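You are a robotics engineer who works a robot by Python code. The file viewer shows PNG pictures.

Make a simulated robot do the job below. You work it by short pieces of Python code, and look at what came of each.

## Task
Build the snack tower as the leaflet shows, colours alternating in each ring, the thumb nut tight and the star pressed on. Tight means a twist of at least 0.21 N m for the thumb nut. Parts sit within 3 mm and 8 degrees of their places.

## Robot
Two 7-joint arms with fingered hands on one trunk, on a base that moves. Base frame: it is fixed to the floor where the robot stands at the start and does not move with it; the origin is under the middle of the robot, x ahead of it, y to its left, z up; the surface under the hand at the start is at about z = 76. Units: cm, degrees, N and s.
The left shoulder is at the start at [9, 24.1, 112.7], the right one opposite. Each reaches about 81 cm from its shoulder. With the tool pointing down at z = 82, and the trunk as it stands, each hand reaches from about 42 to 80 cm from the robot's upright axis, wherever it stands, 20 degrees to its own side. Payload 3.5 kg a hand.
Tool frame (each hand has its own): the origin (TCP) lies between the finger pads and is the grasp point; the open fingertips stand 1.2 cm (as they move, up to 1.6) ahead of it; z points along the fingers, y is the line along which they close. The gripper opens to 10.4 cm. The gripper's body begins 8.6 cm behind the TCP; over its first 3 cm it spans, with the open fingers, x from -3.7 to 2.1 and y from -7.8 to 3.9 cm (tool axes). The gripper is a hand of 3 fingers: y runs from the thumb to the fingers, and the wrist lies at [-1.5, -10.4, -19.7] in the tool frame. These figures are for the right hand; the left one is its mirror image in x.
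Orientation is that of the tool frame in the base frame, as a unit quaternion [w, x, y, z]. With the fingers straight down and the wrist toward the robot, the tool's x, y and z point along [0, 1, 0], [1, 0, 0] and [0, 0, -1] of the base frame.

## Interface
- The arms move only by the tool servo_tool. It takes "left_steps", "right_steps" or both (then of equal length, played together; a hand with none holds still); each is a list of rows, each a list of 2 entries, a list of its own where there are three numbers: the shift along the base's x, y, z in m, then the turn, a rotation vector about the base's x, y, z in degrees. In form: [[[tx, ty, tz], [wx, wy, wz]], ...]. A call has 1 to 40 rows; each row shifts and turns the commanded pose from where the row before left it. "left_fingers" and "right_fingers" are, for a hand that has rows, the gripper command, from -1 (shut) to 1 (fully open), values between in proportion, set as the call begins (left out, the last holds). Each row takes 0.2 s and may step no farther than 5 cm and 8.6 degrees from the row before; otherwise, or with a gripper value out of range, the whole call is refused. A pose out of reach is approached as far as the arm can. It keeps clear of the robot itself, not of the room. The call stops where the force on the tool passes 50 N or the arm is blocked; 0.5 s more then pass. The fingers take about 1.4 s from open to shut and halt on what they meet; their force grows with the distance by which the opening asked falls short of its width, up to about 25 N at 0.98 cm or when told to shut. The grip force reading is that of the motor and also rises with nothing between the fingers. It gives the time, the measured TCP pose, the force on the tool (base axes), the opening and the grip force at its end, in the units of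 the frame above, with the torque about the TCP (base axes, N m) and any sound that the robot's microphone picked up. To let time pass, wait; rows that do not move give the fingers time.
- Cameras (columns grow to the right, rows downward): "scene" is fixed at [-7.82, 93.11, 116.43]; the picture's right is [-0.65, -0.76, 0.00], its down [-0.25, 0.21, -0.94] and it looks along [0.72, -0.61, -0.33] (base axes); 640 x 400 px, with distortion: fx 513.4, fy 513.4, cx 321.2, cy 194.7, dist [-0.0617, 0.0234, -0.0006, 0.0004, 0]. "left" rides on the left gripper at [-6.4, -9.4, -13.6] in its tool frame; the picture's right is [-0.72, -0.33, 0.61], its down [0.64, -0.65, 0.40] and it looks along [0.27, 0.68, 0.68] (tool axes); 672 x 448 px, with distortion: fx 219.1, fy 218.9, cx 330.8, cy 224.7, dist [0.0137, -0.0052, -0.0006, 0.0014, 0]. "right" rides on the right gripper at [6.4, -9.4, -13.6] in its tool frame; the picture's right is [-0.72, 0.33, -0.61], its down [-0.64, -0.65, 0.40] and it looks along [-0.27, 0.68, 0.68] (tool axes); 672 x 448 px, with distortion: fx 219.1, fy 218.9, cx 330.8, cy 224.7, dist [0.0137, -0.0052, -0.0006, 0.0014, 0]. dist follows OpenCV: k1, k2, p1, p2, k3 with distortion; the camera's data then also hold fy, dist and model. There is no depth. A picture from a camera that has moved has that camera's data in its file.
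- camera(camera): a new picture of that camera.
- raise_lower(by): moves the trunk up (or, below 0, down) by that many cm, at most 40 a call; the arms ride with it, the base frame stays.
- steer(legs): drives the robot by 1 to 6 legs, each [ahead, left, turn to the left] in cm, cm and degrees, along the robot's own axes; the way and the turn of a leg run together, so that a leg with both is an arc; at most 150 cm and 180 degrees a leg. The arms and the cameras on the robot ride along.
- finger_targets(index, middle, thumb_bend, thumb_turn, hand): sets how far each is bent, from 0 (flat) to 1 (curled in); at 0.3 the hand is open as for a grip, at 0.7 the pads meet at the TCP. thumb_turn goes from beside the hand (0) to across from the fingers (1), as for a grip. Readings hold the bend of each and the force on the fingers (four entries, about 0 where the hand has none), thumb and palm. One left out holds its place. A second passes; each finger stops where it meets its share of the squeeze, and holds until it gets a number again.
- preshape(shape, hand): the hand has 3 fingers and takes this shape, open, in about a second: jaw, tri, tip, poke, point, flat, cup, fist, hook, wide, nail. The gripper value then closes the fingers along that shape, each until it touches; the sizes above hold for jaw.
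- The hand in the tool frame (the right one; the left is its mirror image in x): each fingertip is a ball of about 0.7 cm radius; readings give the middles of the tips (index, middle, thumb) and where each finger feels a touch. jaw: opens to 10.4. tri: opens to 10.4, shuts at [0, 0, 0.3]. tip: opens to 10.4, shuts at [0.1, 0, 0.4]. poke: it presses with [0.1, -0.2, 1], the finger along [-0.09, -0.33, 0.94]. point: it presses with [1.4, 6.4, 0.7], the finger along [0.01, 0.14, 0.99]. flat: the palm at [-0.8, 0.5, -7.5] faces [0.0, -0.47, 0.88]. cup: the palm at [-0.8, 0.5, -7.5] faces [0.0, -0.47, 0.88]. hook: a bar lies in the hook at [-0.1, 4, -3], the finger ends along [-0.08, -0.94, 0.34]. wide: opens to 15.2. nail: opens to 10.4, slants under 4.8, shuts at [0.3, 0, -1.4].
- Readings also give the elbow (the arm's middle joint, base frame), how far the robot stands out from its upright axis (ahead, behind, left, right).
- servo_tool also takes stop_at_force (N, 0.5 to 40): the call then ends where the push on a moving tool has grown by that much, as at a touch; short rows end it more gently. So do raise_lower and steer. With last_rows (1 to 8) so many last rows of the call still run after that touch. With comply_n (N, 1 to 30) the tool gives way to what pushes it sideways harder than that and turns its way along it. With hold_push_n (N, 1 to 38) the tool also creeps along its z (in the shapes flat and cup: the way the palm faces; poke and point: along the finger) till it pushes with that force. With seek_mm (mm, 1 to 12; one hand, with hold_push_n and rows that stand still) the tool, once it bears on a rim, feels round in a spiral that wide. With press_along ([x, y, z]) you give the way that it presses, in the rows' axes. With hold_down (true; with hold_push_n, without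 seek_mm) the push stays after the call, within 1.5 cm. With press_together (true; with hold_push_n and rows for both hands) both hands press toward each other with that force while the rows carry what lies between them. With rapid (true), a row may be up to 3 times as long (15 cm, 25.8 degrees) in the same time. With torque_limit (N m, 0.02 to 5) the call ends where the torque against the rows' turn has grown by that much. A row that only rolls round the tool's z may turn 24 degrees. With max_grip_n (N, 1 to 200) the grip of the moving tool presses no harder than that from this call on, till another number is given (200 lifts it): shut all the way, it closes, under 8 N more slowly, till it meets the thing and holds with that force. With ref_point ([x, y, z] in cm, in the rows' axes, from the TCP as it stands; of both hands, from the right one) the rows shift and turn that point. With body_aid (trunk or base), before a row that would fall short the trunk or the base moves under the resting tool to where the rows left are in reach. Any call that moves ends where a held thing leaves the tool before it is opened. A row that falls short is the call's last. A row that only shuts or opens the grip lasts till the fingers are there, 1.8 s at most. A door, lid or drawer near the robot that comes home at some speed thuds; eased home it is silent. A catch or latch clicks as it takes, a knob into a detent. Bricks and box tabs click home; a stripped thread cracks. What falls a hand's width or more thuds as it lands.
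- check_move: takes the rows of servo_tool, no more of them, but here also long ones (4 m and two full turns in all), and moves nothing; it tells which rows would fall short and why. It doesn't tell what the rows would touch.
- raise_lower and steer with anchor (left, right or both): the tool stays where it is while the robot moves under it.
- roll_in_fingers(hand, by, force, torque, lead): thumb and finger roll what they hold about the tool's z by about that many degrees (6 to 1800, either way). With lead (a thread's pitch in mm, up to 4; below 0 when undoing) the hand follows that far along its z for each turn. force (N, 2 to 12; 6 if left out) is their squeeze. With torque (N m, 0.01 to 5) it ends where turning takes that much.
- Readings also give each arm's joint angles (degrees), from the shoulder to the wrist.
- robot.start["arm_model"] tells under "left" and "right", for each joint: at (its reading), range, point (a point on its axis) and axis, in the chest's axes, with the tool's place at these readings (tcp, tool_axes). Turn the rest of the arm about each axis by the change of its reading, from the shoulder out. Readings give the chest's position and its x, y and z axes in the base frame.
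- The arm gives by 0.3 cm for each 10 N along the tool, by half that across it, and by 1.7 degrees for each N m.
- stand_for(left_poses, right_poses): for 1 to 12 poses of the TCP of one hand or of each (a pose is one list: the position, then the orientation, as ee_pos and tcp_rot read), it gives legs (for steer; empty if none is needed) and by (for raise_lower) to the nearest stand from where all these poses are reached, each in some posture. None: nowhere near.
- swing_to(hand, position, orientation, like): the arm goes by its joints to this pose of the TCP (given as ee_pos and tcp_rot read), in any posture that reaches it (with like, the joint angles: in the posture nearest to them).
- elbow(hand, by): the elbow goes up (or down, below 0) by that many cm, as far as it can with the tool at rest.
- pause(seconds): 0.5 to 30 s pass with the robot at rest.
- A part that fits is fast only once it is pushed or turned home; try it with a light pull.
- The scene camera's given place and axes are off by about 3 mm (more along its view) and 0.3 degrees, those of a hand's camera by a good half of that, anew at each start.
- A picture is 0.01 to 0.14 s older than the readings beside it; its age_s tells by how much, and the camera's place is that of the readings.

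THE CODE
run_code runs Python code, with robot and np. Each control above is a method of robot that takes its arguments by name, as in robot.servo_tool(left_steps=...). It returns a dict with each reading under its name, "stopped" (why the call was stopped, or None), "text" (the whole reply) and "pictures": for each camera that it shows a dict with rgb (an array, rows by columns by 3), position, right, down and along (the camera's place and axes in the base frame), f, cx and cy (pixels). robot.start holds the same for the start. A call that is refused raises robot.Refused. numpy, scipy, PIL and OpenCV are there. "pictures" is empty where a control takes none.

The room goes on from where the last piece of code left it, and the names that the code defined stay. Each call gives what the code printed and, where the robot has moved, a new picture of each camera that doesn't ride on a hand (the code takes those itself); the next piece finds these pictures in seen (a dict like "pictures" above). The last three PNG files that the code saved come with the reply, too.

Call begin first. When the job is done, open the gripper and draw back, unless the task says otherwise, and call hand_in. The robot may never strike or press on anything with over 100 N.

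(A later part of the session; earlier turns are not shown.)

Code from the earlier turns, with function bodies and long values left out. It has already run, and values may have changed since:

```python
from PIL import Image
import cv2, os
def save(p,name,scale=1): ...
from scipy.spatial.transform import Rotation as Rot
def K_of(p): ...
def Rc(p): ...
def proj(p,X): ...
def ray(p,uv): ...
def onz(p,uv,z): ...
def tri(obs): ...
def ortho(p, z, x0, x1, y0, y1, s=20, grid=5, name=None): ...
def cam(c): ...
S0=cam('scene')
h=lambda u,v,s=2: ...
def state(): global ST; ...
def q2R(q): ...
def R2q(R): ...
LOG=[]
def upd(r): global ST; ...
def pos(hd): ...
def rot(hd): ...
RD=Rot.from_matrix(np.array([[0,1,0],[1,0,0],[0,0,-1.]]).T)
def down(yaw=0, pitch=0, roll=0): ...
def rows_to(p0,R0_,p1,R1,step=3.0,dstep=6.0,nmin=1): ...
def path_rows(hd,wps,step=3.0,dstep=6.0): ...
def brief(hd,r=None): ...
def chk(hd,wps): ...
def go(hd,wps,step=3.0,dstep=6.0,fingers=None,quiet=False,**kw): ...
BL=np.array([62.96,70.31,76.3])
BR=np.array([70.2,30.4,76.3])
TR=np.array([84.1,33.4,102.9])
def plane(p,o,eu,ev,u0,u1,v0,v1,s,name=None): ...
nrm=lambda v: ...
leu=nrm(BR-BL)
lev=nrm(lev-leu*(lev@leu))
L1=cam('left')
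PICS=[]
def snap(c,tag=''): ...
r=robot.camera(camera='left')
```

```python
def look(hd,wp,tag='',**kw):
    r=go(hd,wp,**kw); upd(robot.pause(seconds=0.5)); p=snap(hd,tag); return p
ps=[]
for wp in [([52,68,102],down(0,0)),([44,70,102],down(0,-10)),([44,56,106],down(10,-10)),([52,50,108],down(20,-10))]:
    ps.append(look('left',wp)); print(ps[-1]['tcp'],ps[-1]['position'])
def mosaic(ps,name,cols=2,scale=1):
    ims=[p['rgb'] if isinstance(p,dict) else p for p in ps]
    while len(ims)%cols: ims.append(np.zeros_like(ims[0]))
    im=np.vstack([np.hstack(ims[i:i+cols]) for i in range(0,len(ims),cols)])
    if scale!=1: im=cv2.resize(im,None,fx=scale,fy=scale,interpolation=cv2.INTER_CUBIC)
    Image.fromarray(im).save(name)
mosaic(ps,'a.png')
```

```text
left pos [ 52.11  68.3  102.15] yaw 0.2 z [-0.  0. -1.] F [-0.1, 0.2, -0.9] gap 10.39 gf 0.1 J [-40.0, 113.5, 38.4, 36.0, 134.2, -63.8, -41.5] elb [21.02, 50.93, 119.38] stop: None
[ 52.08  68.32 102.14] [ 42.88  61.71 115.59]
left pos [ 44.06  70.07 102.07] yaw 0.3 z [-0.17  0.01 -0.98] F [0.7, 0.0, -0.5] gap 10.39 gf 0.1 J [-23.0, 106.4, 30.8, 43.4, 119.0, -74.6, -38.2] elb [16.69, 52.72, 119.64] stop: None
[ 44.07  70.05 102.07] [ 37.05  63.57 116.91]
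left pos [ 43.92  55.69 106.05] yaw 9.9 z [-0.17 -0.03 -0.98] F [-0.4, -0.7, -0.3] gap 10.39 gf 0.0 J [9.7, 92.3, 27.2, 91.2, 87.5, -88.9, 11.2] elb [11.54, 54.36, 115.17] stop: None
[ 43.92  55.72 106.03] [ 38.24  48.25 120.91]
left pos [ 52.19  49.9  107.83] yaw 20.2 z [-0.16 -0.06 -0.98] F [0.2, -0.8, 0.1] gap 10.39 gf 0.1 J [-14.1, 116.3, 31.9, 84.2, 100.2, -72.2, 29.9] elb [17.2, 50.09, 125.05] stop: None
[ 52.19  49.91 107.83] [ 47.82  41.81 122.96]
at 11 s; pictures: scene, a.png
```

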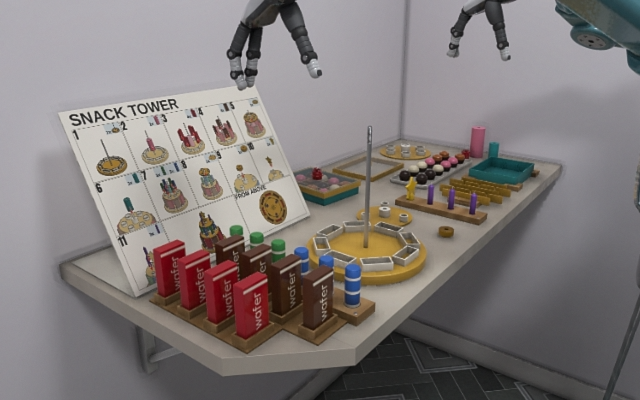

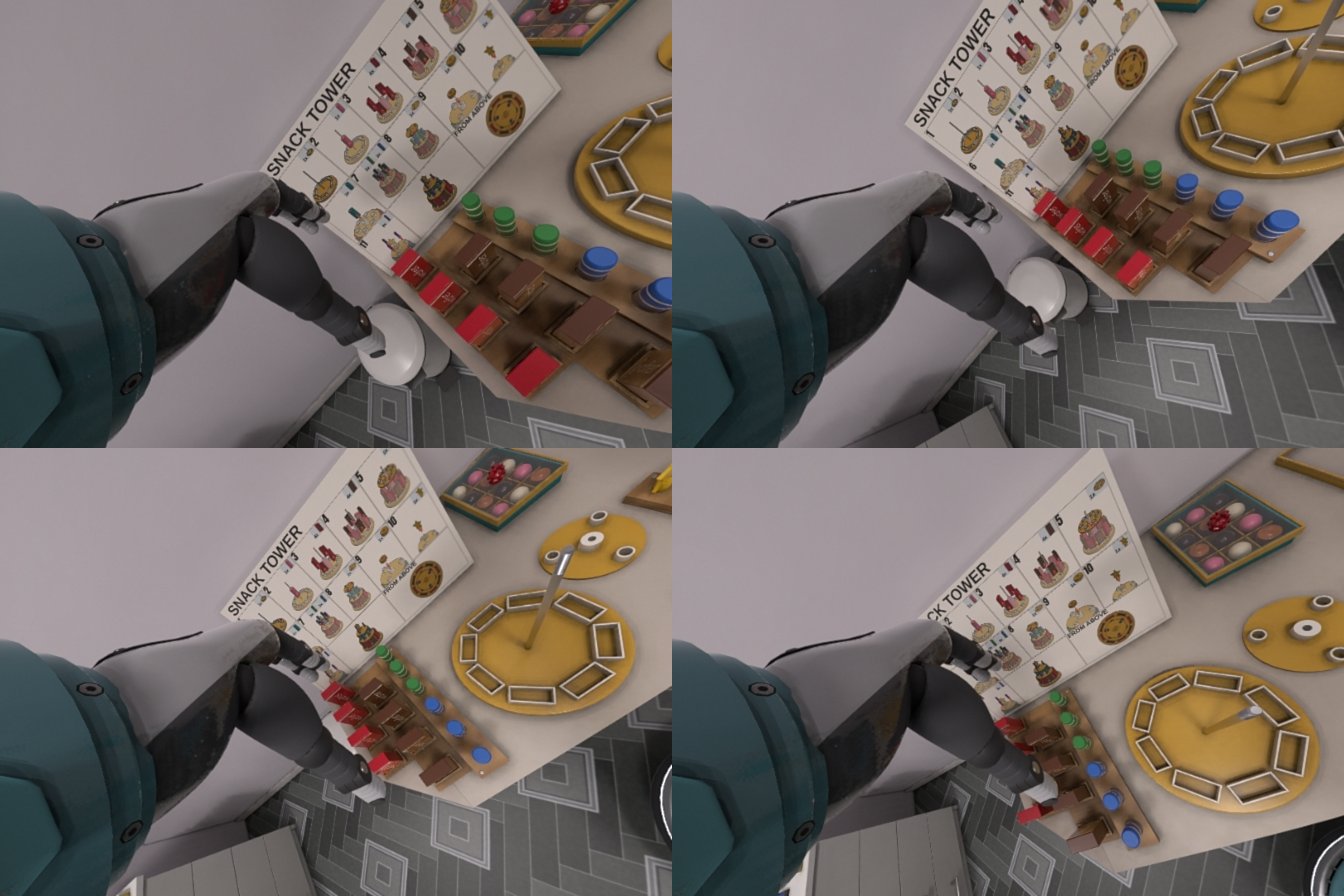

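```python
wpsR=[([58,-12,108],down(-25,0)),([64,-22,106],down(-40,-5)),([55,-20,104],down(-10,-10)),([62,-30,106],down(0,0))]
for wp in wpsR: print(chk('right',[wp]).split('\n')[0])
ps=[]
for wp in wpsR:
    ps.append(look('right',wp)); print(ps[-1]['tcp'],ps[-1]['position'])
mosaic(ps,'a.png')
```

```text
every row is in reach
every row is in reach
every row is in reach
every row is in reach
right pos [ 58.02 -11.93 107.91] yaw -24.9 z [-0.  0. -1.] F [0.8, -0.5, 0.8] gap 10.35 gf 0.1 J [117.3, 23.9, -84.4, 92.0, 67.9, -102.1, 87.4] elb [36.47, -33.65, 121.58] stop: None
[ 58.05 -11.93 107.88] [ 52.18  -2.11 121.58]
right pos [ 64.25 -22.11 105.99] yaw -40.1 z [-0.07  0.06 -1.  ] F [0.1, 0.4, -0.2] gap 10.35 gf 0.0 J [113.9, 27.6, -85.0, 73.3, 65.6, -100.2, 80.3] elb [36.16, -35.29, 119.36] stop: None
[ 64.27 -22.1  105.97] [ 61.91 -11.96 120.18]
right pos [ 54.82 -19.88 103.98] yaw -10.0 z [-0.17  0.02 -0.99] F [-0.7, -0.1, -0.4] gap 10.35 gf 0.1 J [111.5, 43.0, -80.8, 102.7, 75.4, -94.5, 67.3] elb [32.54, -42.63, 117.59] stop: None
[ 54.83 -19.87 103.99] [ 48.85 -12.41 118.89]
right pos [ 61.71 -30.14 105.76] yaw 0.2 z [ 0.  0. -1.] F [-0.2, 0.2, 0.3] gap 10.35 gf 0.0 J [109.5, 52.7, -78.6, 90.9, 72.8, -78.6, 38.1] elb [29.02, -46.39, 116.75] stop: None
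[ 61.68 -30.12 105.94] [ 52.14 -23.82 119.45]
at 20 s; pictures: scene, a.png
```

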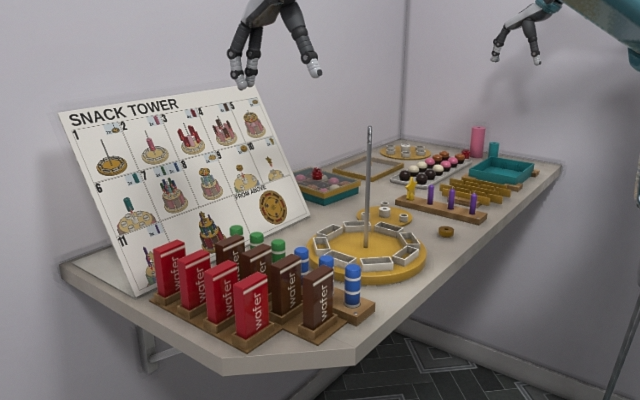

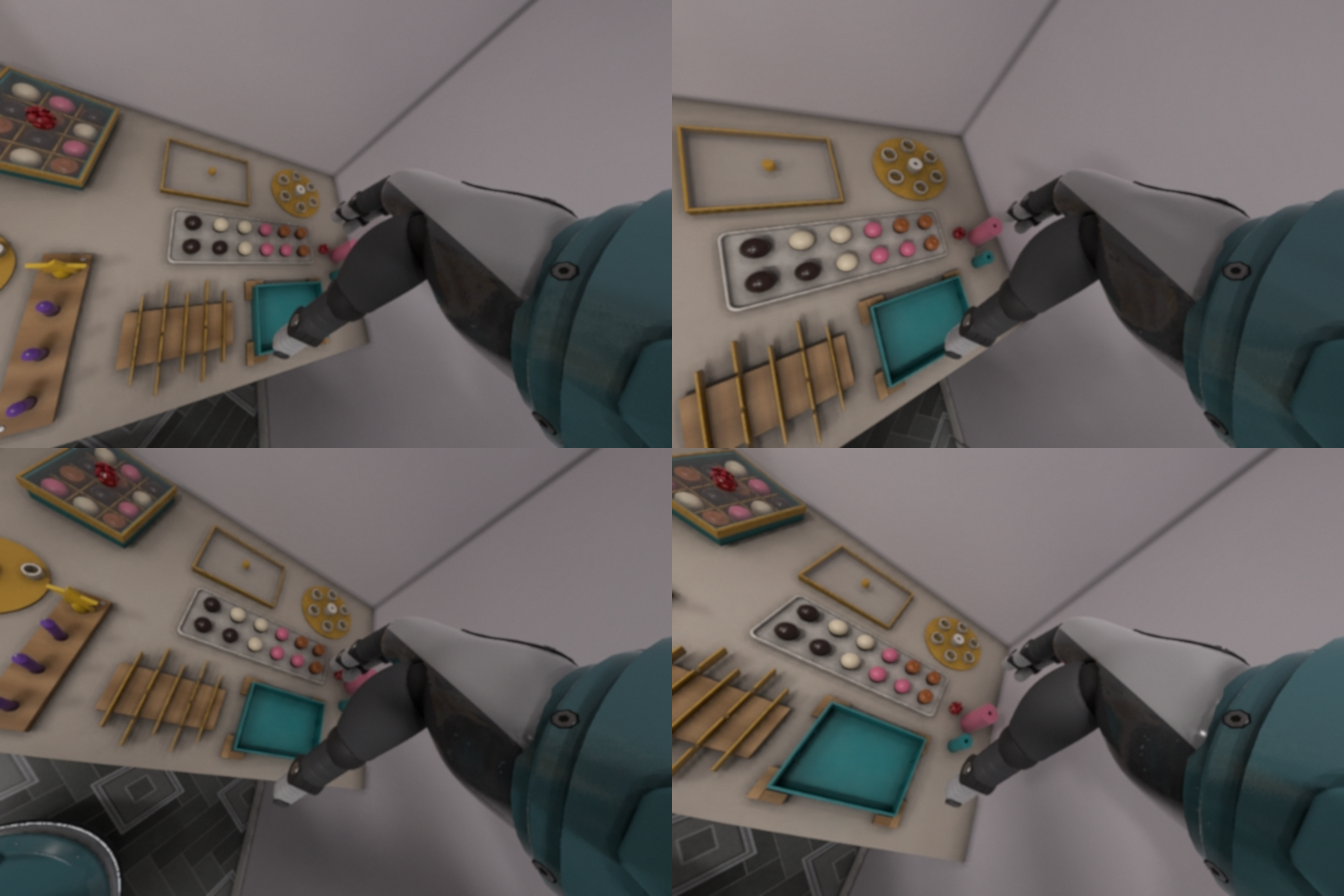

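```python
go('right',([55,-15,108],down(-10,0)))
wpsL=[([48,40,109],down(0,-10)),([52,30,108],down(-15,-10)),([58,32,108],down(15,-15)),([42,32,108],down(10,0)),([42,48,108],down(-25,0)),([46,58,106],down(-30,-10))]
for wp in wpsL: print(chk('left',[wp]).split('\n')[0])
ps=[]
for wp in wpsL:
    ps.append(look('left',wp)); print(ps[-1]['tcp'],ps[-1]['position'])
mosaic(ps,'a.png')
ortho(PICS[6],76,45,105,-55,20,16,name='b.png');ortho(PICS[8],76,45,105,-55,20,16,name='c.png');
```

```text
right pos [ 55.32 -15.21 107.8 ] yaw -10.3 z [-0. -0. -1.] F [0.3, 0.3, 0.7] gap 10.35 gf 0.0 J [116.9, 36.2, -82.2, 105.6, 70.4, -95.8, 76.3] elb [33.64, -39.68, 120.54] stop: None
every row is in reach
every row is in reach
every row is in reach
every row is in reach
every row is in reach
every row is in reach
left pos [ 48.13  40.21 108.96] yaw -0.3 z [-0.18  0.   -0.98] F [-0.1, -0.4, 0.4] gap 10.39 gf 0.0 J [-7.8, 113.8, 34.6, 102.8, 103.6, -73.8, 26.1] elb [15.34, 50.94, 125.42] stop: None
[ 48.13  40.23 108.98] [ 41.34  33.89 124.1 ]
left pos [ 51.56  29.8  108.  ] yaw -15.1 z [-0.16  0.05 -0.99] F [-0.3, -0.1, -0.2] gap 10.39 gf 0.0 J [-20.1, 127.5, 41.8, 102.5, 111.5, -61.9, 22.4] elb [20.8, 46.82, 129.1] stop: None
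[ 51.56  29.82 108.01] [ 43.29  25.49 122.99]
left pos [ 58.1   32.13 107.94] yaw 15.1 z [-0.25 -0.07 -0.96] F [-0.2, -0.7, 1.1] gap 10.39 gf 0.1 J [-30.6, 140.3, 43.1, 81.0, 111.7, -69.6, 43.0] elb [26.69, 41.58, 129.91] stop: None
[ 58.15  32.17 107.91] [ 54.46  24.55 123.39]
left pos [ 42.36  31.86 108.24] yaw 10.0 z [ 0.  0. -1.] F [-0.4, -0.2, -0.2] gap 10.39 gf 0.1 J [2.7, 109.4, 35.6, 133.4, 89.0, -77.6, 64.5] elb [12.89, 51.88, 124.22] stop: None
[ 42.35  31.88 108.22] [ 34.2   24.09 121.84]
left pos [ 41.73  48.03 107.61] yaw -24.8 z [ 0.01 -0.   -1.  ] F [-0.1, -0.3, 0.5] gap 10.39 gf 0.1 J [11.2, 80.0, 39.1, 102.6, 97.4, -93.9, -12.8] elb [11.03, 54.16, 109.53] stop: None
[ 41.63  48.14 107.78] [ 30.39  46.39 121.26]
left pos [ 46.    57.84 106.09] yaw -29.8 z [-0.15  0.08 -0.98] F [0.4, -0.9, 0.0] gap 10.39 gf 0.0 J [-11.7, 108.4, 26.9, 64.6, 123.6, -80.9, -46.1] elb [15.26, 52.02, 121.6] stop: None
[ 46.    57.84 106.06] [ 36.9   55.87 121.1 ]
at 33 s; pictures: scene, a.png, b.png, c.png
```

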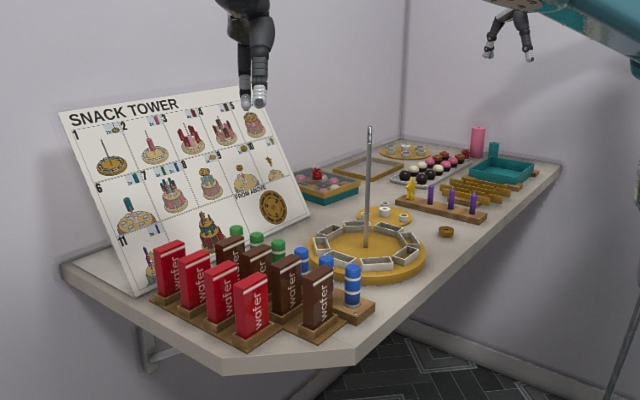

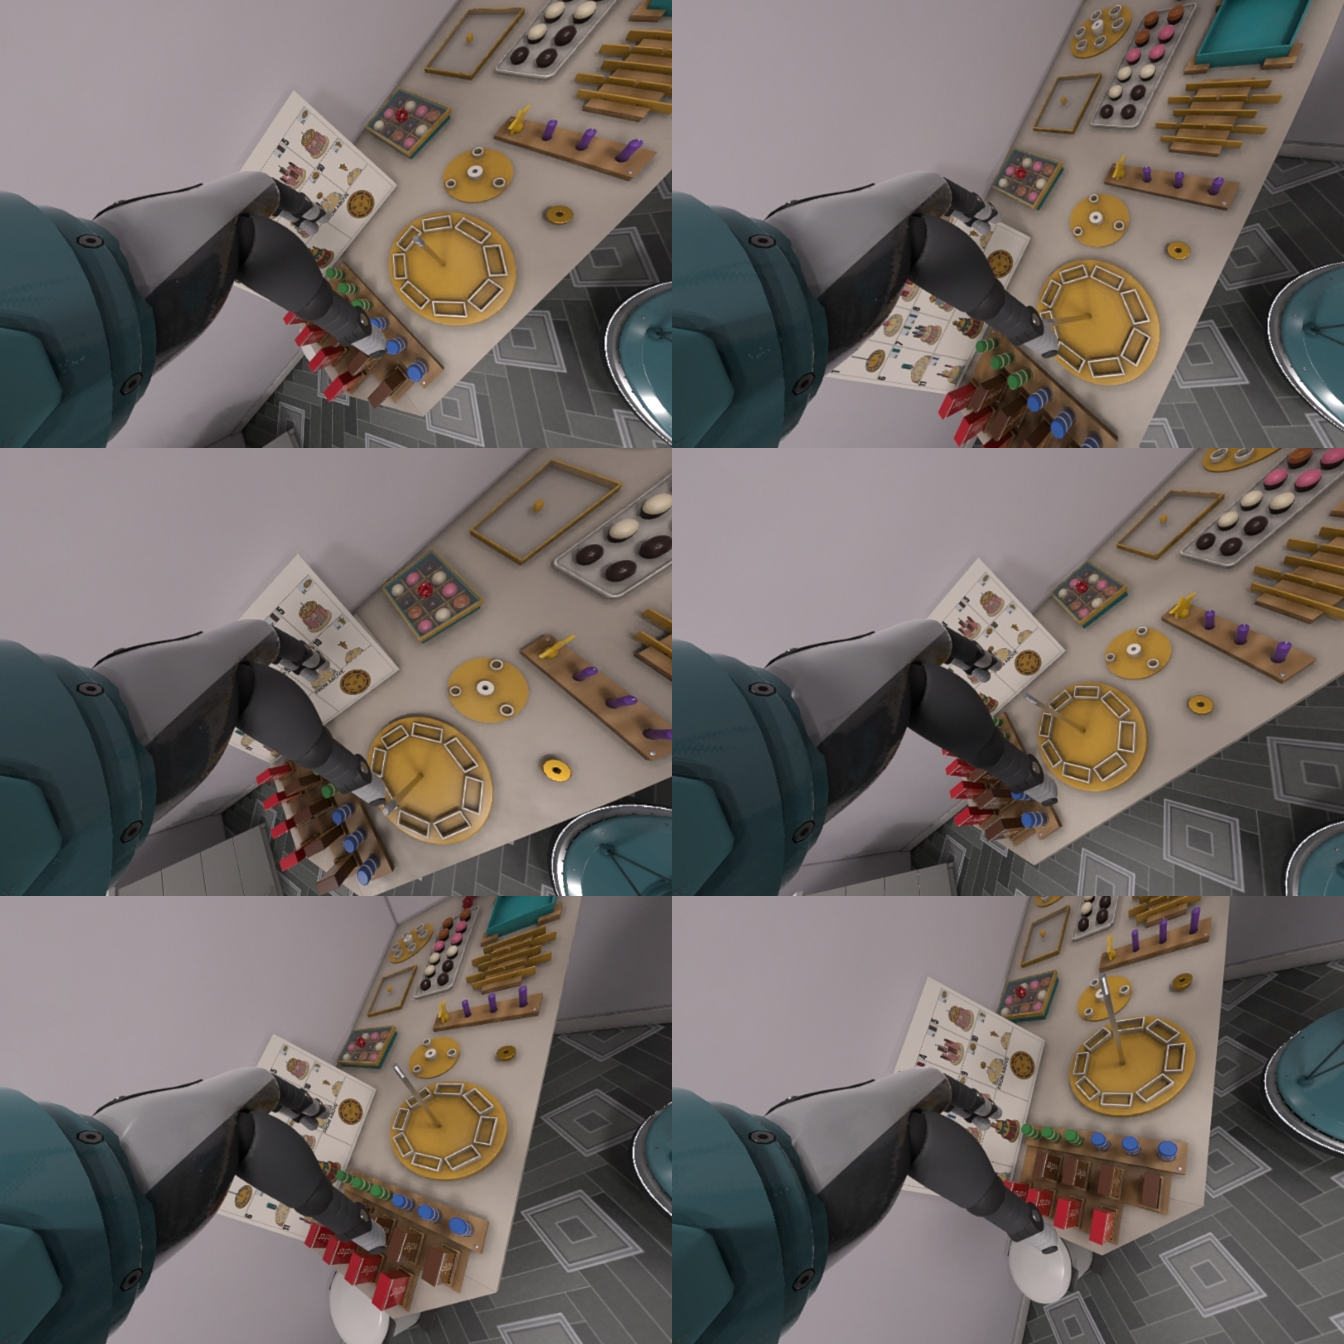

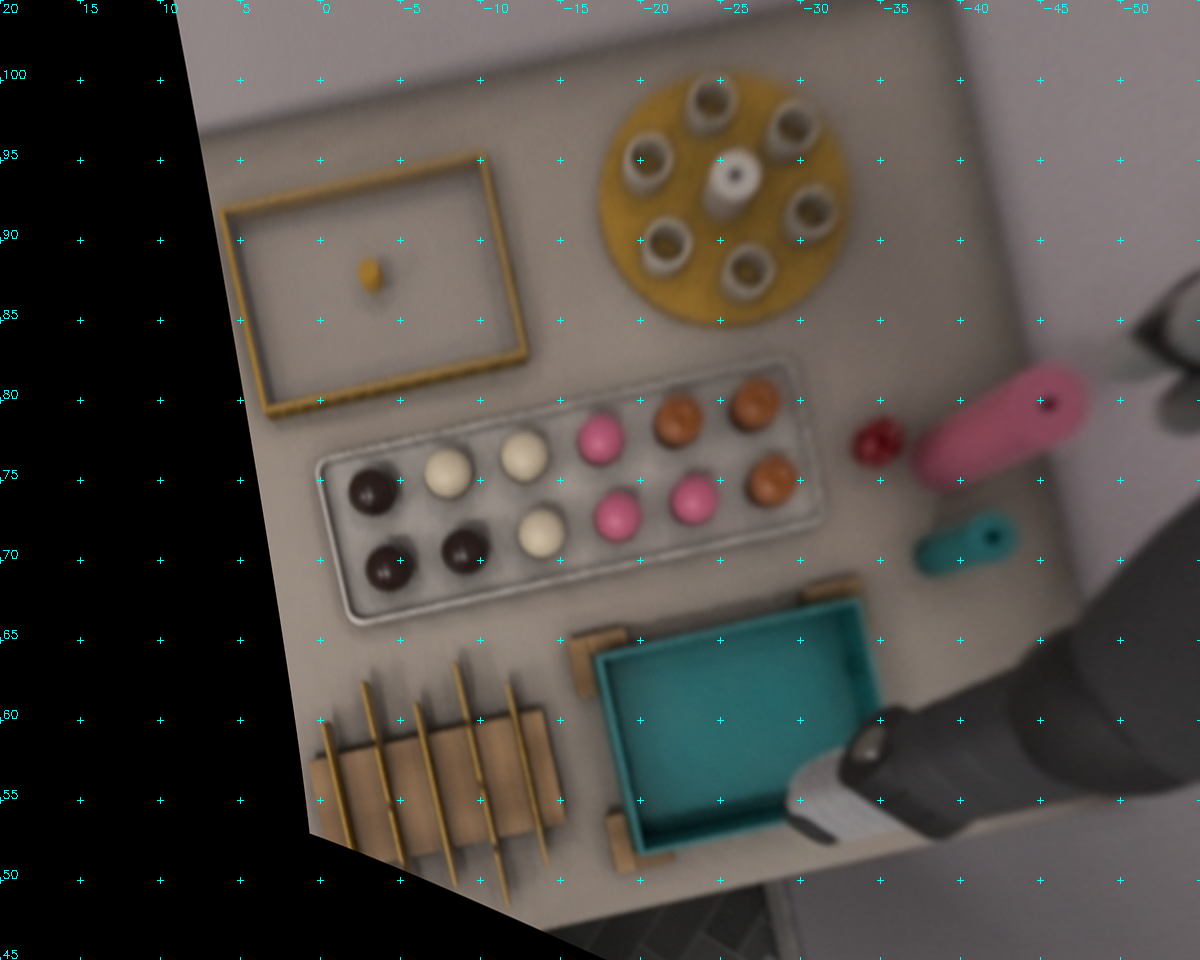

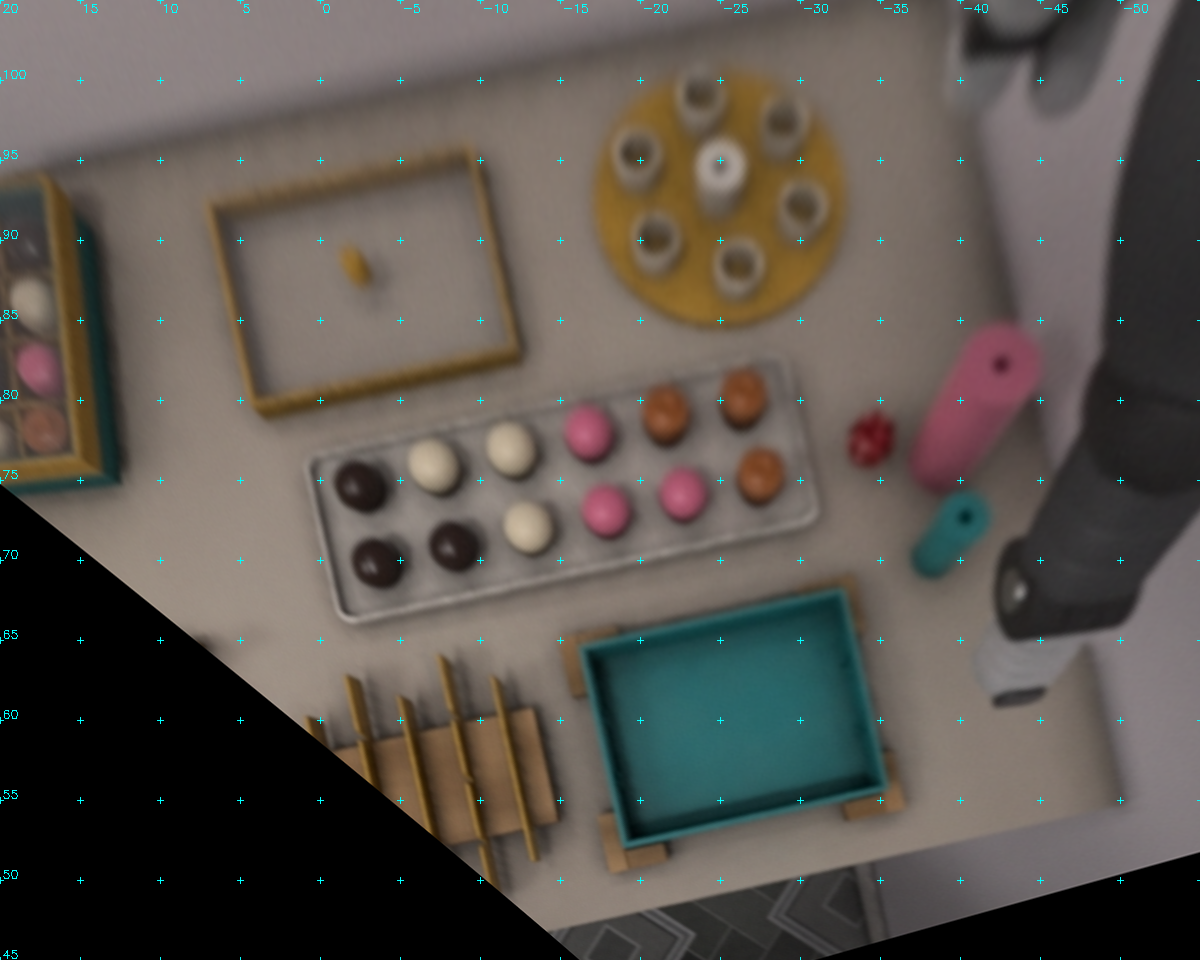

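```python
for p in PICS:
    Rt=q2R(p['q']); t=Rt.inv().apply(p['position']-p['tcp']); Rr=Rt.inv()*Rot.from_matrix(Rc(p).T)
    print(p['i'],p['cam'],t,Rr.as_rotvec(degrees=True),p['age_s'])
import scipy; print(cv2.__version__,scipy.__version__,os.cpu_count())
```

```text
0 left [ -6.35  -9.36 -13.5 ] [ -38.92  -47.95 -134.42] 0.048
1 left [ -6.56  -9.24 -13.45] [ -38.85  -47.89 -134.37] 0.05
2 left [ -6.34  -9.48 -13.47] [ -38.79  -48.16 -134.25] 0.019
3 left [ -6.41  -9.35 -13.45] [ -38.86  -47.94 -134.5 ] 0.022
4 left [ -6.15  -9.4  -13.69] [ -39.01  -47.95 -134.3 ] 0.042
5 right [  6.47  -9.47 -13.68] [-38.9   47.9  134.33] 0.023
6 right [  6.23  -9.56 -13.42] [-38.97  47.97 134.34] 0.026
7 right [  6.27  -9.63 -13.47] [-38.7   48.01 134.34] 0.029
8 right [  6.37  -9.48 -13.52] [-39.02  47.77 134.34] 0.032
9 left [ -6.37  -9.42 -13.62] [ -38.83  -48.09 -134.32] 0.026
10 left [ -6.31  -9.32 -13.6 ] [ -38.75  -47.96 -134.39] 0.045
11 left [ -6.43  -9.35 -13.51] [ -39.04  -47.78 -134.37] 0.048
12 left [ -6.29  -9.36 -13.62] [ -38.91  -47.86 -134.55] 0.018
13 left [ -6.24  -9.41 -13.55] [ -38.86  -47.86 -134.44] 0.022
14 left [ -6.23  -9.38 -13.64] [ -38.7   -47.67 -134.44] 0.024
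4.12.0 1.16.1 2
at 33 s; pictures: none, as the robot has not moved
```

```python
from scipy.optimize import least_squares
from scipy.sparse import lil_matrix
sift=cv2.SIFT_create(nfeatures=2500,contrastThreshold=0.02)
maskL=np.full((448,672),255,np.uint8)
cv2.fillPoly(maskL,[np.array([[0,180],[100,195],[230,163],[285,165],[340,215],[325,245],[395,335],[392,368],[335,355],[240,290],[165,365],[115,448],[0,448]])],0)
maskR=maskL[:,::-1].copy(); maskR=np.roll(maskR,-9,1); maskR[180:,-9:]=0
def feats(p):
    if 'feat' in p: return p['feat']
    out_uv=[];out_d=[]
    m=maskL if p['cam']=='left' else maskR if p['cam']=='right' else np.full(p['rgb'].shape[:2],255,np.uint8)
    for kind in ['table','leaf']:
        s=12
        if kind=='table':
            im=ortho(p,77,25,105,-52,78,s,grid=0)
        else:
            im=plane(p,BL,leu,lev,-1,42,-1,31,s)
        g=cv2.cvtColor(im,cv2.COLOR_RGB2GRAY)
        k,d=sift.detectAndCompute(g,None)
        if d is None: continue
        xy=np.array([q.pt for q in k])
        if kind=='table': X=np.c_[105-(xy[:,1]+.5)/s,78-(xy[:,0]+.5)/s,np.full(len(xy),77)]
        else: X=BL+(-1+(xy[:,:1]+.5)/s)*leu+(31-(xy[:,1:]+.5)/s)*lev
        uv=proj(p,X); sz=np.array([q.size for q in k])
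        H,W=m.shape
        ok=(uv[:,0]>6)&(uv[:,0]<W-7)&(uv[:,1]>6)&(uv[:,1]<H-7)&(sz<16)
        ok[ok]=m[uv[ok,1].astype(int),uv[ok,0].astype(int)]>0
        out_uv.append(uv[ok]); out_d.append(d[ok])
    uv=np.vstack(out_uv); d=np.vstack(out_d); d=np.sqrt(d/(d.sum(1,keepdims=True)+1e-9)).astype(np.float32)
    p['feat']=(uv,d,np.atleast_2d(ray(p,uv))); return p['feat']
def match(p,q,tol=0.8):
    u1,d1,r1=feats(p);u2,d2,r2=feats(q)
    D=2-2*d1@d2.T
    b=q['position']-p['position']
    n=np.cross(r1[:,None,:],r2[None,:,:]); nn=np.linalg.norm(n,axis=2)+1e-9
    gap=np.abs(n@b)/nn
    t=np.einsum('jk,ijk->ij',np.cross(b,r2),n)/nn**2
    z=p['position'][2]+t*r1[:,2:3]
    ok=(gap<tol)&(t>8)&(z>74.5)&(z<105)
    D2=np.where(ok,D,4)
    j=D2.argmin(1); i=np.arange(len(j)); best=D2[i,j]; D3=D2.copy(); D3[i,j]=4
    good=(best<0.16)&(best<0.5*D3.min(1))&(D2.argmin(0)[j]==i)
    return np.c_[i[good],j[good]]
def tracks(ps):
    par={}
    def f(a):
        while par.setdefault(a,a)!=a: par[a]=par[par[a]]; a=par[a]
        return a
    for a in range(len(ps)):
        for b in range(a+1,len(ps)):
            if np.linalg.norm(ps[a]['position']-ps[b]['position'])<3: continue
            for i,j in match(ps[a],ps[b]): par[f((a,i))]=f((b,j))
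    g={}
    for k in list(par): g.setdefault(f(k),[]).append(k)
    T=[]
    for v in g.values():
        if len(v)>=3 and len({a for a,_ in v})==len(v):
            obs=[(a,ps[a]['feat'][0][i]) for a,i in v]
            X,res=tri([(ps[a],uv) for a,uv in obs])
            if np.abs(res).max()<5: T.append((X,obs))
    return T
import time
t0=time.time(); T=tracks(PICS); print(len(T),time.time()-t0)
cnt=np.zeros(len(PICS),int)
for X,obs in T:
    for a,_ in obs: cnt[a]+=1
print(cnt)
```

```text
1259 170.83543133735657
[682 760 665 727 538  25  17  34  26 301 244 179 216 190 303]
at 33 s; pictures: none, as the robot has not moved
```

```python
def BA(ps,T,sp=0.08,sr=0.12,spx=0.4,iters=6,use='cam'):
    cams=sorted({p['cam'] for p in ps}); nc=len(cams); n=len(ps)
    N=6*(nc+n); x=np.zeros(N)
    X=np.array([t[0] for t in T])
    oi=np.array([a for t in T for a,_ in t[1]]); oj=np.array([j for j,t in enumerate(T) for _ in t[1]]); ouv=np.array([uv for t in T for _,uv in t[1]])
    def posed(p,d):
        R=Rot.from_matrix(Rc(p).T); q=dict(p); q['position']=p['position']+R.apply(d[:3]); M=(R*Rot.from_rotvec(d[3:],degrees=True)).as_matrix().T
        q['right'],q['down'],q['along']=M; return q
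    pri=np.r_[np.tile([.17]*3+[.17]*3,nc),np.tile([sp]*3+[sr]*3,n)]
    for it in range(iters):
        res=np.zeros((len(oi),2)); Jc=np.zeros((len(oi),2,6)); Jx=np.zeros((len(oi),2,3))
        for a,p in enumerate(ps):
            m=oi==a
            if not m.any(): continue
            c=cams.index(p['cam']); d=x[6*c:6*c+6]+x[6*(nc+a):6*(nc+a)+6]; q=posed(p,d); Y=X[oj[m]]
            u=proj(q,Y); res[m]=u-ouv[m]
            for k in range(6):
                e=np.zeros(6); e[k]=1e-3; Jc[m,:,k]=(proj(posed(p,d+e),Y)-u)/1e-3
            for k in range(3):
                e=np.zeros(3); e[k]=1e-3; Jx[m,:,k]=(proj(q,Y+e)-u)/1e-3
        e=np.linalg.norm(res,axis=1); w=1/(1+(e/(2*spx))**2)/spx**2
        H=np.diag(1/pri**2); g=x/pri**2
        Hxx=np.zeros((len(X),3,3)); gx=np.zeros((len(X),3)); Hcx=np.zeros((len(X),N,3))
        np.add.at(Hxx,oj,np.einsum('o,oik,oil->okl',w,Jx,Jx)); np.add.at(gx,oj,np.einsum('o,oik,oi->ok',w,Jx,res))
        for a,p in enumerate(ps):
            m=oi==a; c=cams.index(p['cam'])
            A=np.einsum('o,oik,oil->kl',w[m],Jc[m],Jc[m]); b=np.einsum('o,oik,oi->k',w[m],Jc[m],res[m]); C=np.einsum('o,oik,oil->okl',w[m],Jc[m],Jx[m])
            for s1 in (6*c,6*(nc+a)):
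                g[s1:s1+6]+=b; Hcx[oj[m],s1:s1+6]+=C
                for s2 in (6*c,6*(nc+a)): H[s1:s1+6,s2:s2+6]+=A
        Hi=np.linalg.inv(Hxx+1e-6*np.eye(3)); B=np.einsum('jnk,jkl->jnl',Hcx,Hi)
        S=H-np.tensordot(B,Hcx,([0,2],[0,2])); gs=g-np.einsum('jnl,jl->n',B,gx)
        dx=-np.linalg.solve(S,gs); x+=dx; X-=np.einsum('jkl,jl->jk',Hi,gx+np.einsum('jnk,n->jk',Hcx,dx))
    print('median err',np.median(e))
    sd=np.sqrt(np.diag(np.linalg.inv(S)))
    for c in range(nc): print(cams[c],x[6*c:6*c+6].round(3),'sd',sd[6*c:6*c+6].round(3))
    out=[]
    for a,p in enumerate(ps):
        c=cams.index(p['cam']); out.append(posed(p,x[6*c:6*c+6]+x[6*(nc+a):6*(nc+a)+6]))
    return out,X,x,cams
globals()['posed']=None
def posed(p,d):
    R=Rot.from_matrix(Rc(p).T); q=dict(p); q['position']=p['position']+R.apply(d[:3]); M=(R*Rot.from_rotvec(d[3:],degrees=True)).as_matrix().T
    q['right'],q['down'],q['along']=M; return q
t0=time.time()
PA,XW,xx,cams=BA(PICS,T); print(time.time()-t0)
for a,p in enumerate(PA):
    Rt=q2R(p['q']); t=Rt.inv().apply(p['position']-p['tcp']); Rr=Rt.inv()*Rot.from_matrix(Rc(p).T)
    print(a,xx[6*(2+a):6*(3+a)],'| rel TCP',t,Rr.as_rotvec(degrees=True))
```

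```text
median err 0.15178485047686885
left [ 0.09  0.2  -0.22 -0.02  0.1   0.01] sd [0.1  0.09 0.1  0.09 0.08 0.08]
right [ 0.    0.08  0.08 -0.12  0.01 -0.2 ] sd [0.12 0.12 0.12 0.12 0.13 0.1 ]
0.5714783668518066
0 [-0.01  0.02 -0.01  0.05 -0.03  0.06] | rel TCP [ -6.33  -9.69 -13.52] [ -38.85  -47.92 -134.36]
1 [-0.11  0.08  0.04  0.01 -0.01  0.02] | rel TCP [ -6.42  -9.55 -13.47] [ -38.76  -47.81 -134.36]
2 [ 0.   -0.05  0.02 -0.03  0.03 -0.08] | rel TCP [ -6.37  -9.75 -13.49] [ -38.63  -48.09 -134.36]
3 [-0.03  0.03 -0.05  0.03  0.05  0.07] | rel TCP [ -6.38  -9.71 -13.5 ] [ -38.7   -47.85 -134.44]
4 [ 0.09 -0.03  0.01 -0.01  0.1  -0.08] | rel TCP [ -6.23  -9.72 -13.65] [ -38.77  -47.87 -134.41]
5 [ 0.01  0.03  0.   -0.06 -0.02 -0.03] | rel TCP [  6.37  -9.48 -13.58] [-39.03  47.58 134.22]
6 [-0.04  0.02 -0.06 -0.03 -0.08  0.02] | rel TCP [  6.19  -9.61 -13.35] [-39.    47.68 134.27]
7 [ 0.06 -0.01  0.07  0.03  0.1   0.01] | rel TCP [  6.14  -9.55 -13.37] [-38.93  47.86 134.2 ]
8 [-0.03 -0.02  0.    0.01 -0.   -0.1 ] | rel TCP [  6.32  -9.47 -13.42] [-39.15  47.49 134.14]
9 [ 0.08 -0.04  0.01 -0.09 -0.01  0.02] | rel TCP [ -6.45  -9.72 -13.59] [ -38.78  -47.91 -134.37]
10 [-0.06  0.07 -0.08  0.01 -0.02  0.05] | rel TCP [ -6.24  -9.72 -13.67] [ -38.68  -47.88 -134.35]
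11 [ 0.06 -0.02 -0.07  0.07 -0.04 -0.  ] | rel TCP [ -6.5   -9.72 -13.54] [ -38.96  -47.8  -134.34]
12 [ 0.    0.01  0.04 -0.03  0.01  0.01] | rel TCP [ -6.27  -9.66 -13.6 ] [ -38.81  -47.75 -134.57]
13 [-0.04 -0.02  0.03 -0.01  0.06 -0.07] | rel TCP [ -6.21  -9.68 -13.58] [ -38.67  -47.79 -134.53]
14 [ 0.04 -0.01  0.01 -0.   -0.09  0.01] | rel TCP [ -6.26  -9.7  -13.63] [ -38.71  -47.63 -134.43]
at 33 s; pictures: none, as the robot has not moved
```

```python
def sweep(ps,x0,x1,y0,y1,zs,s=15):
    out=[]
    for z in zs:
        ims=np.array([cv2.cvtColor(ortho(p,z,x0,x1,y0,y1,s,grid=0),cv2.COLOR_RGB2GRAY).astype(np.float32) for p in ps])
        ims=np.array([i-cv2.GaussianBlur(i,(0,0),6) for i in ims])
        out.append((ims.mean(0)**2).mean()/(ims**2).mean())
    return np.array(out)
def avg(ps,z,x0,x1,y0,y1,s=40,grid=1,name=None,med=True):
    ims=np.array([ortho(p,z,x0,x1,y0,y1,s,grid=0) for p in ps]).astype(np.float32)
    ims[np.repeat(ims.sum(-1,keepdims=True)==0,3,-1)]=np.nan
    im=np.nan_to_num(np.nanmedian(ims,0) if med else np.nanmean(ims,0)).astype(np.uint8).copy()
    if grid:
        for x in np.arange(np.ceil(x0/grid)*grid,x1+1e-6,grid):
            r=int(round((x1-x)*s-.5)); cv2.putText(im,'%g'%x,(2,r+4),0,0.4,(0,255,255),1)
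            for y in np.arange(np.ceil(y0/grid)*grid,y1+1e-6,grid):
                c=int(round((y1-y)*s-.5)); cv2.drawMarker(im,(c,r),(0,255,255),cv2.MARKER_CROSS,3,1)
        for y in np.arange(np.ceil(y0/grid)*grid,y1+1e-6,grid):
            c=int(round((y1-y)*s-.5)); cv2.putText(im,'%g'%y,(c-8,12),0,0.4,(0,255,255),1)
    if name: Image.fromarray(im).save(name)
    return im
import warnings; warnings.filterwarnings('ignore')
sel=[PA[i] for i in (3,4,9,10,11,12,13,14)]
zs=np.arange(78.5,80.6,0.1); sc=sweep(sel,39,60,24,45,zs); print(np.c_[zs,sc*100].T)
zp=zs[sc.argmax()]
avg(sel,zp,37,62,22,47,40,name='a.png')
sel2=[PA[i] for i in (1,2,3,13,14)]
zs=np.arange(84,89,0.2); sc=sweep(sel2,36,62,54,68,zs); print(np.c_[zs,sc*100].T)
avg(sel2,zs[sc.argmax()],32,66,44,70,36,name='b.png');
print(np.histogram(XW[:,2],np.arange(75,80,.2)))
```

```text
[[78.5  78.6  78.7  78.8  78.9  79.   79.1  79.2  79.3  79.4  79.5  79.6  79.7  79.8  79.9  80.   80.1  80.2  80.3  80.4  80.5 ]
 [35.51 42.55 50.49 58.85 66.78 73.14 76.75 76.8  73.19 66.61 58.24 49.4  41.11 33.94 28.09 23.48 19.93 17.23 15.22 13.78 12.79]]
[[84.   84.2  84.4  84.6  84.8  85.   85.2  85.4  85.6  85.8  86.   86.2  86.4  86.6  86.8  87.   87.2  87.4  87.6  87.8  88.   88.2  88.4  88.6
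  88.8 ]
 [33.34 32.83 31.64 29.99 28.17 26.46 25.06 24.02 23.28 22.76 22.4  22.12 21.91 21.71 21.52 21.37 21.23 21.1  20.95 20.8  20.62 20.41 20.26 20.18
  20.12]]
(array([ 1,  0,  1,  4,  9,  5,  3,  7, 14,  8, 12, 19, 17, 20, 11, 27, 26, 21, 19, 33, 36, 24,  9,  5]), array([75. , 75.2, 75.4, 75.6, 75.8, 76. , 76.2, 76.4, 76.6, 76.8, 77. , 77.2, 77.4, 77.6, 77.8, 78. , 78.2, 78.4, 78.6, 78.8, 79. , 79.2, 79.4,
       79.6, 79.8]))
at 33 s; pictures: a.png, b.png
```

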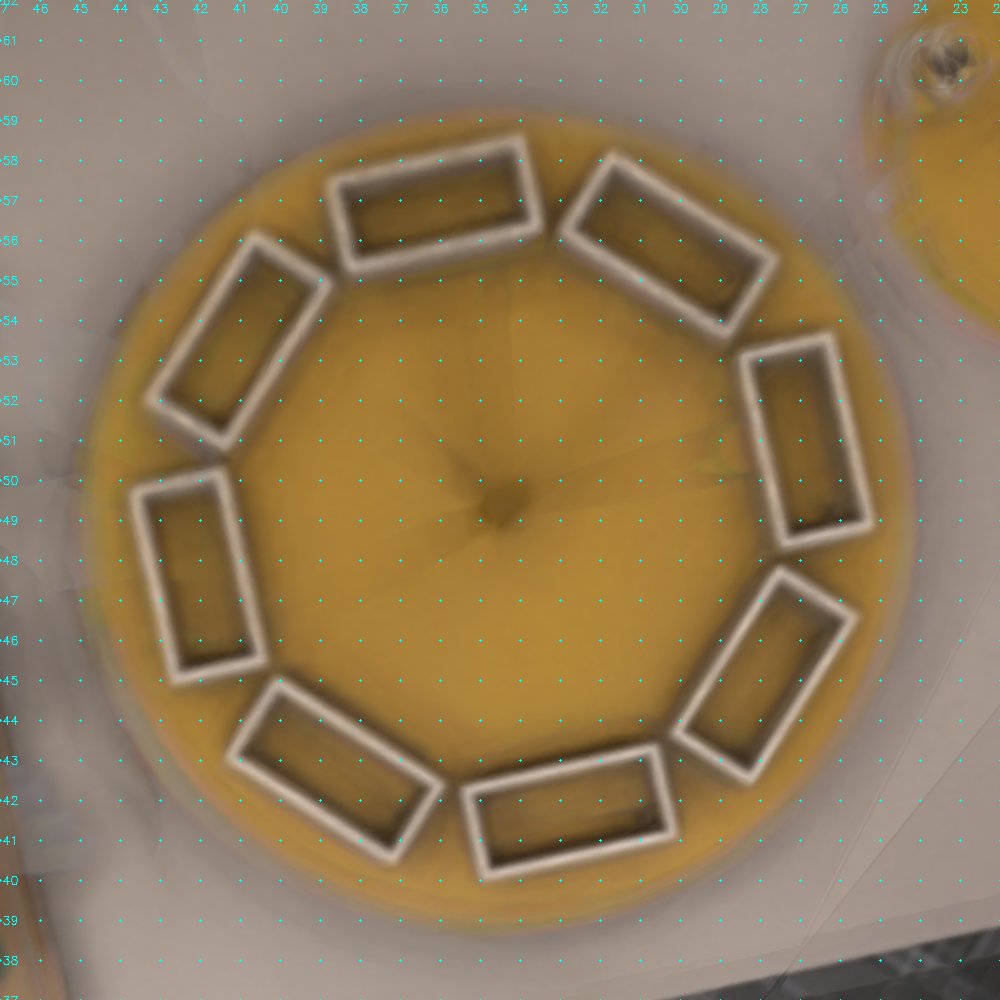

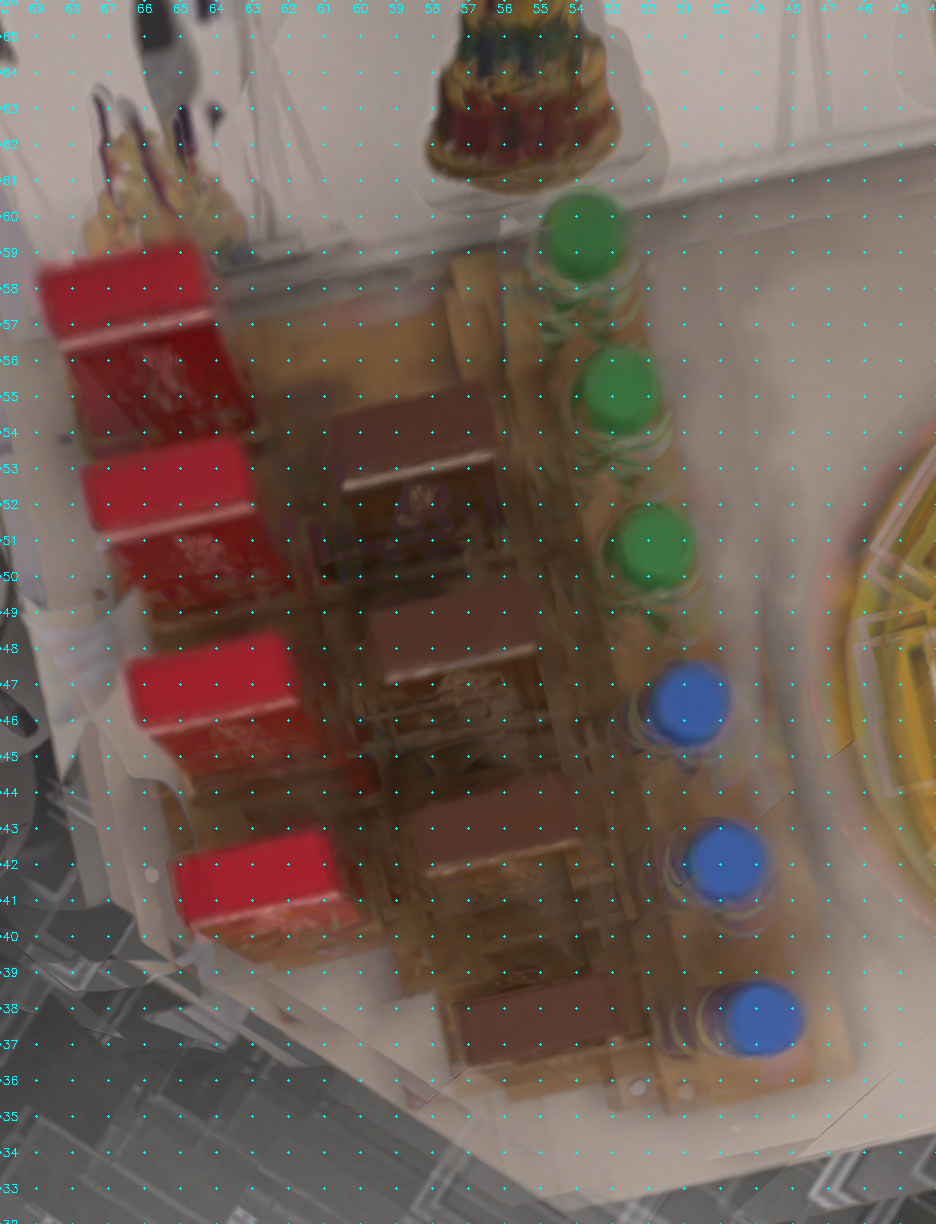

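```python
AM=robot.start['arm_model']
def rodr(a,th):
    Kx=np.array([[0,-a[2],a[1]],[a[2],0,-a[0]],[-a[1],a[0],0]]); return np.eye(3)+np.sin(th)*Kx+(1-np.cos(th))*Kx@Kx
AMn={hd:dict(at=np.array(m['at']),rng=np.array(m['range']),pt=np.array(m['point']),ax=np.array([nrm(a) for a in m['axis']]),tcp=np.array(m['tcp']),R=Rot.from_matrix(np.array(m['tool_axes']).T).as_matrix()) for hd,m in AM.items()}
def chest(): return np.array(ST['chest position'],float),Rot.from_matrix(np.array(ST['chest axes']).T).as_matrix()
def fk(hd,q,ch=None):
    m=AMn[hd]; t,R=ch if ch is not None else chest(); P=[];A=[]
    for i in range(7):
        P.append(R@m['pt'][i]+t); A.append(R@m['ax'][i])
        Ri=rodr(m['ax'][i],np.radians(q[i]-m['at'][i])); t=t+R@(m['pt'][i]-Ri@m['pt'][i]); R=R@Ri
    return R@m['tcp']+t,R@m['R'],np.array(P),np.array(A)
def ik(hd,p,R,q0,ch=None,iters=60,center=0.0):
    m=AMn[hd]; q=np.array(q0,float); Rm=R.as_matrix(); lo,hi=m['rng'][:,0]+2,m['rng'][:,1]-2; mid=(lo+hi)/2
    for it in range(iters):
        t,Rq,P,A=fk(hd,q,ch); e=np.r_[p-t,20*Rot.from_matrix(Rm@Rq.T).as_rotvec()]
        if np.linalg.norm(e)<0.02 and (center==0 or it>25): break
        J=np.vstack([np.cross(A,t-P).T,20*A.T])
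        free=np.ones(7,bool)
        for _ in range(3):
            Jf=J*free; Ji=Jf.T@np.linalg.inv(Jf@Jf.T+1.0*np.eye(6)); dq=np.degrees(Ji@e)
            if center and it<22: dq+=(np.eye(7)-Ji@Jf)@(free*(-center*((q-mid)/(hi-mid))**3*30))
            bad=((q<=lo+1e-6)&(dq<0))|((q>=hi-1e-6)&(dq>0))
            if not (bad&free).any(): break
            free&=~bad
        dq*=min(1,15/(np.abs(dq).max()+1e-9)); q=np.clip(q+dq,lo,hi)
    return q,np.linalg.norm(e)
for hd in ['left','right']:
    t,R,P,A=fk(hd,ST[hd+'_joint angles']); print(t,pos(hd),(Rot.from_matrix(R)*rot(hd).inv()).as_rotvec(degrees=True),ST[hd+'_elbow']); print(P)
def best_z(idx,x0,x1,y0,y1,z0,z1,dz=0.1,P=None):
    P=P or PA
    zs=np.arange(z0,z1,dz); sc=sweep([P[i] for i in idx],x0,x1,y0,y1,zs,s=20); return zs[sc.argmax()].round(2),sc.max().round(2)
print('red',best_z((1,2,3,13,14),40,49,60,67,83,87),'roll',best_z((1,2,3,4,13,14),36,48,47,52.5,81,86))
print('nut',best_z((9,10,11,12,13,14),43.5,47.5,14.5,18.5,76,80),'hub',best_z((3,4,9,10,11,12,13),58.3,61.3,17.3,20.3,76,80),'holder',best_z((3,9,10,11,12,13),54.5,57.2,16.8,19.4,76,80))
print('pink',tri([(PA[6],proj(PICS[6],[105-403/16,20-1049/16,76])),(PA[8],proj(PICS[8],[105-364/16,20-1002/16,76]))]))
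print('teal',tri([(PA[6],proj(PICS[6],[105-537/16,20-992/16,76])),(PA[8],proj(PICS[8],[105-517/16,20-965/16,76]))]))
print('midhub',tri([(PA[6],proj(PICS[6],[105-174/16,20-735/16,76])),(PA[8],proj(PICS[8],[105-166/16,20-720/16,76]))]))
```

```text
[ 46.05  57.98 105.92] [ 46.    57.84 106.06] [ 0.05  0.13 -0.01] [15.39, 52.33, 121.96]
[[  8.92  17.45 112.89]
 [  8.92  24.15 112.89]
 [ 10.01  32.75 115.51]
 [ 15.39  52.4  121.74]
 [ 22.93  57.49 123.94]
 [ 40.84  62.71 127.15]
 [ 43.01  61.47 122.26]]
[ 55.21 -15.07 107.78] [ 55.22 -15.24 107.76] [0.06 0.01 0.01] [33.62, -39.23, 120.43]
[[  8.92 -17.25 112.89]
 [  8.92 -23.95 112.89]
 [ 15.94 -29.3  114.91]
 [ 33.82 -39.47 120.45]
 [ 39.04 -32.22 123.27]
 [ 44.67 -14.66 127.5 ]
 [ 47.94 -15.26 123.11]]
red (np.float64(84.1), np.float32(0.38)) roll (np.float64(82.8), np.float32(0.28))
nut (np.float64(77.3), np.float32(0.61)) hub (np.float64(78.1), np.float32(0.93)) holder (np.float64(77.7), np.float32(0.89))
pink (array([ 76.17, -38.98,  84.53]), [array([ 0.2, -0.2]), array([-0.3,  0.1])])
teal (array([ 70.16, -38.5 ,  81.04]), [array([ 0.2, -0.2]), array([-0.3,  0.1])])
midhub (array([ 92.04, -25.06,  78.35]), [array([-0.,  0.]), array([ 0., -0.])])
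at 33 s; pictures: none, as the robot has not moved
```

```python
r=upd(robot.raise_lower(by=18)); print(r['text'])
```

```text
time_s: 36.1
left_ee_pos: [46.14, 57.8, 123.93]
left_tcp_rot: [-0.075, 0.862, 0.5, -0.044]
left_force: [0.1, -0.2, -0.3]
left_ft_torque: [0.03, 0.03, -0.01]
left_finger_gap: 10.39
left_gripper_force: 0.1
left_shape: jaw
left_bend: [0.3, 0.3, 0.3, 0.97]
left_finger forces: [0.0, 0.0, 0.0, 0.1, 0.0, 0.0]
left_fingertips: [[-0.61, 5.78, 0.32], [1.06, 5.85, 0.44], [-0.03, -5.93, 0.17]]
left_joint angles: [-39.8, 117.2, 38.9, 49.5, 130.7, -79.9, -51.6]
left_elbow: [15.96, 50.22, 140.97]
right_ee_pos: [55.25, -15.02, 126.0]
right_tcp_rot: [0.001, 0.768, 0.641, -0.001]
right_force: [0.4, -0.5, 0.3]
right_ft_torque: [0.01, 0.02, -0.01]
right_finger_gap: 10.35
right_gripper_force: 0.2
right_shape: jaw
right_bend: [0.3, 0.3, 0.3, 0.97]
right_finger forces: [0.0, 0.1, 0.1, 0.0, 0.0, 0.0]
right_fingertips: [[0.64, 5.86, 0.34], [-1.12, 5.97, 0.35], [-0.01, -5.92, 0.23]]
right_joint angles: [90.2, 25.8, -57.0, 93.0, 50.8, -107.4, 59.8]
right_elbow: [32.39, -35.3, 131.22]
trunk travel left (down, up): [-40.9, 34.5]
robot x, y, heading: [0.01, -0.21, 0.3]
stands out: [62.6, 24.0, 67.9, 42.5]
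chest position: [2.2, 0.03, 131.26]
chest axes: [[0.9983, 0.0, -0.0583], [0.0, 1.0, 0.0], [0.0583, 0.0, 0.9983]]
at 36 s; pictures: scene
```

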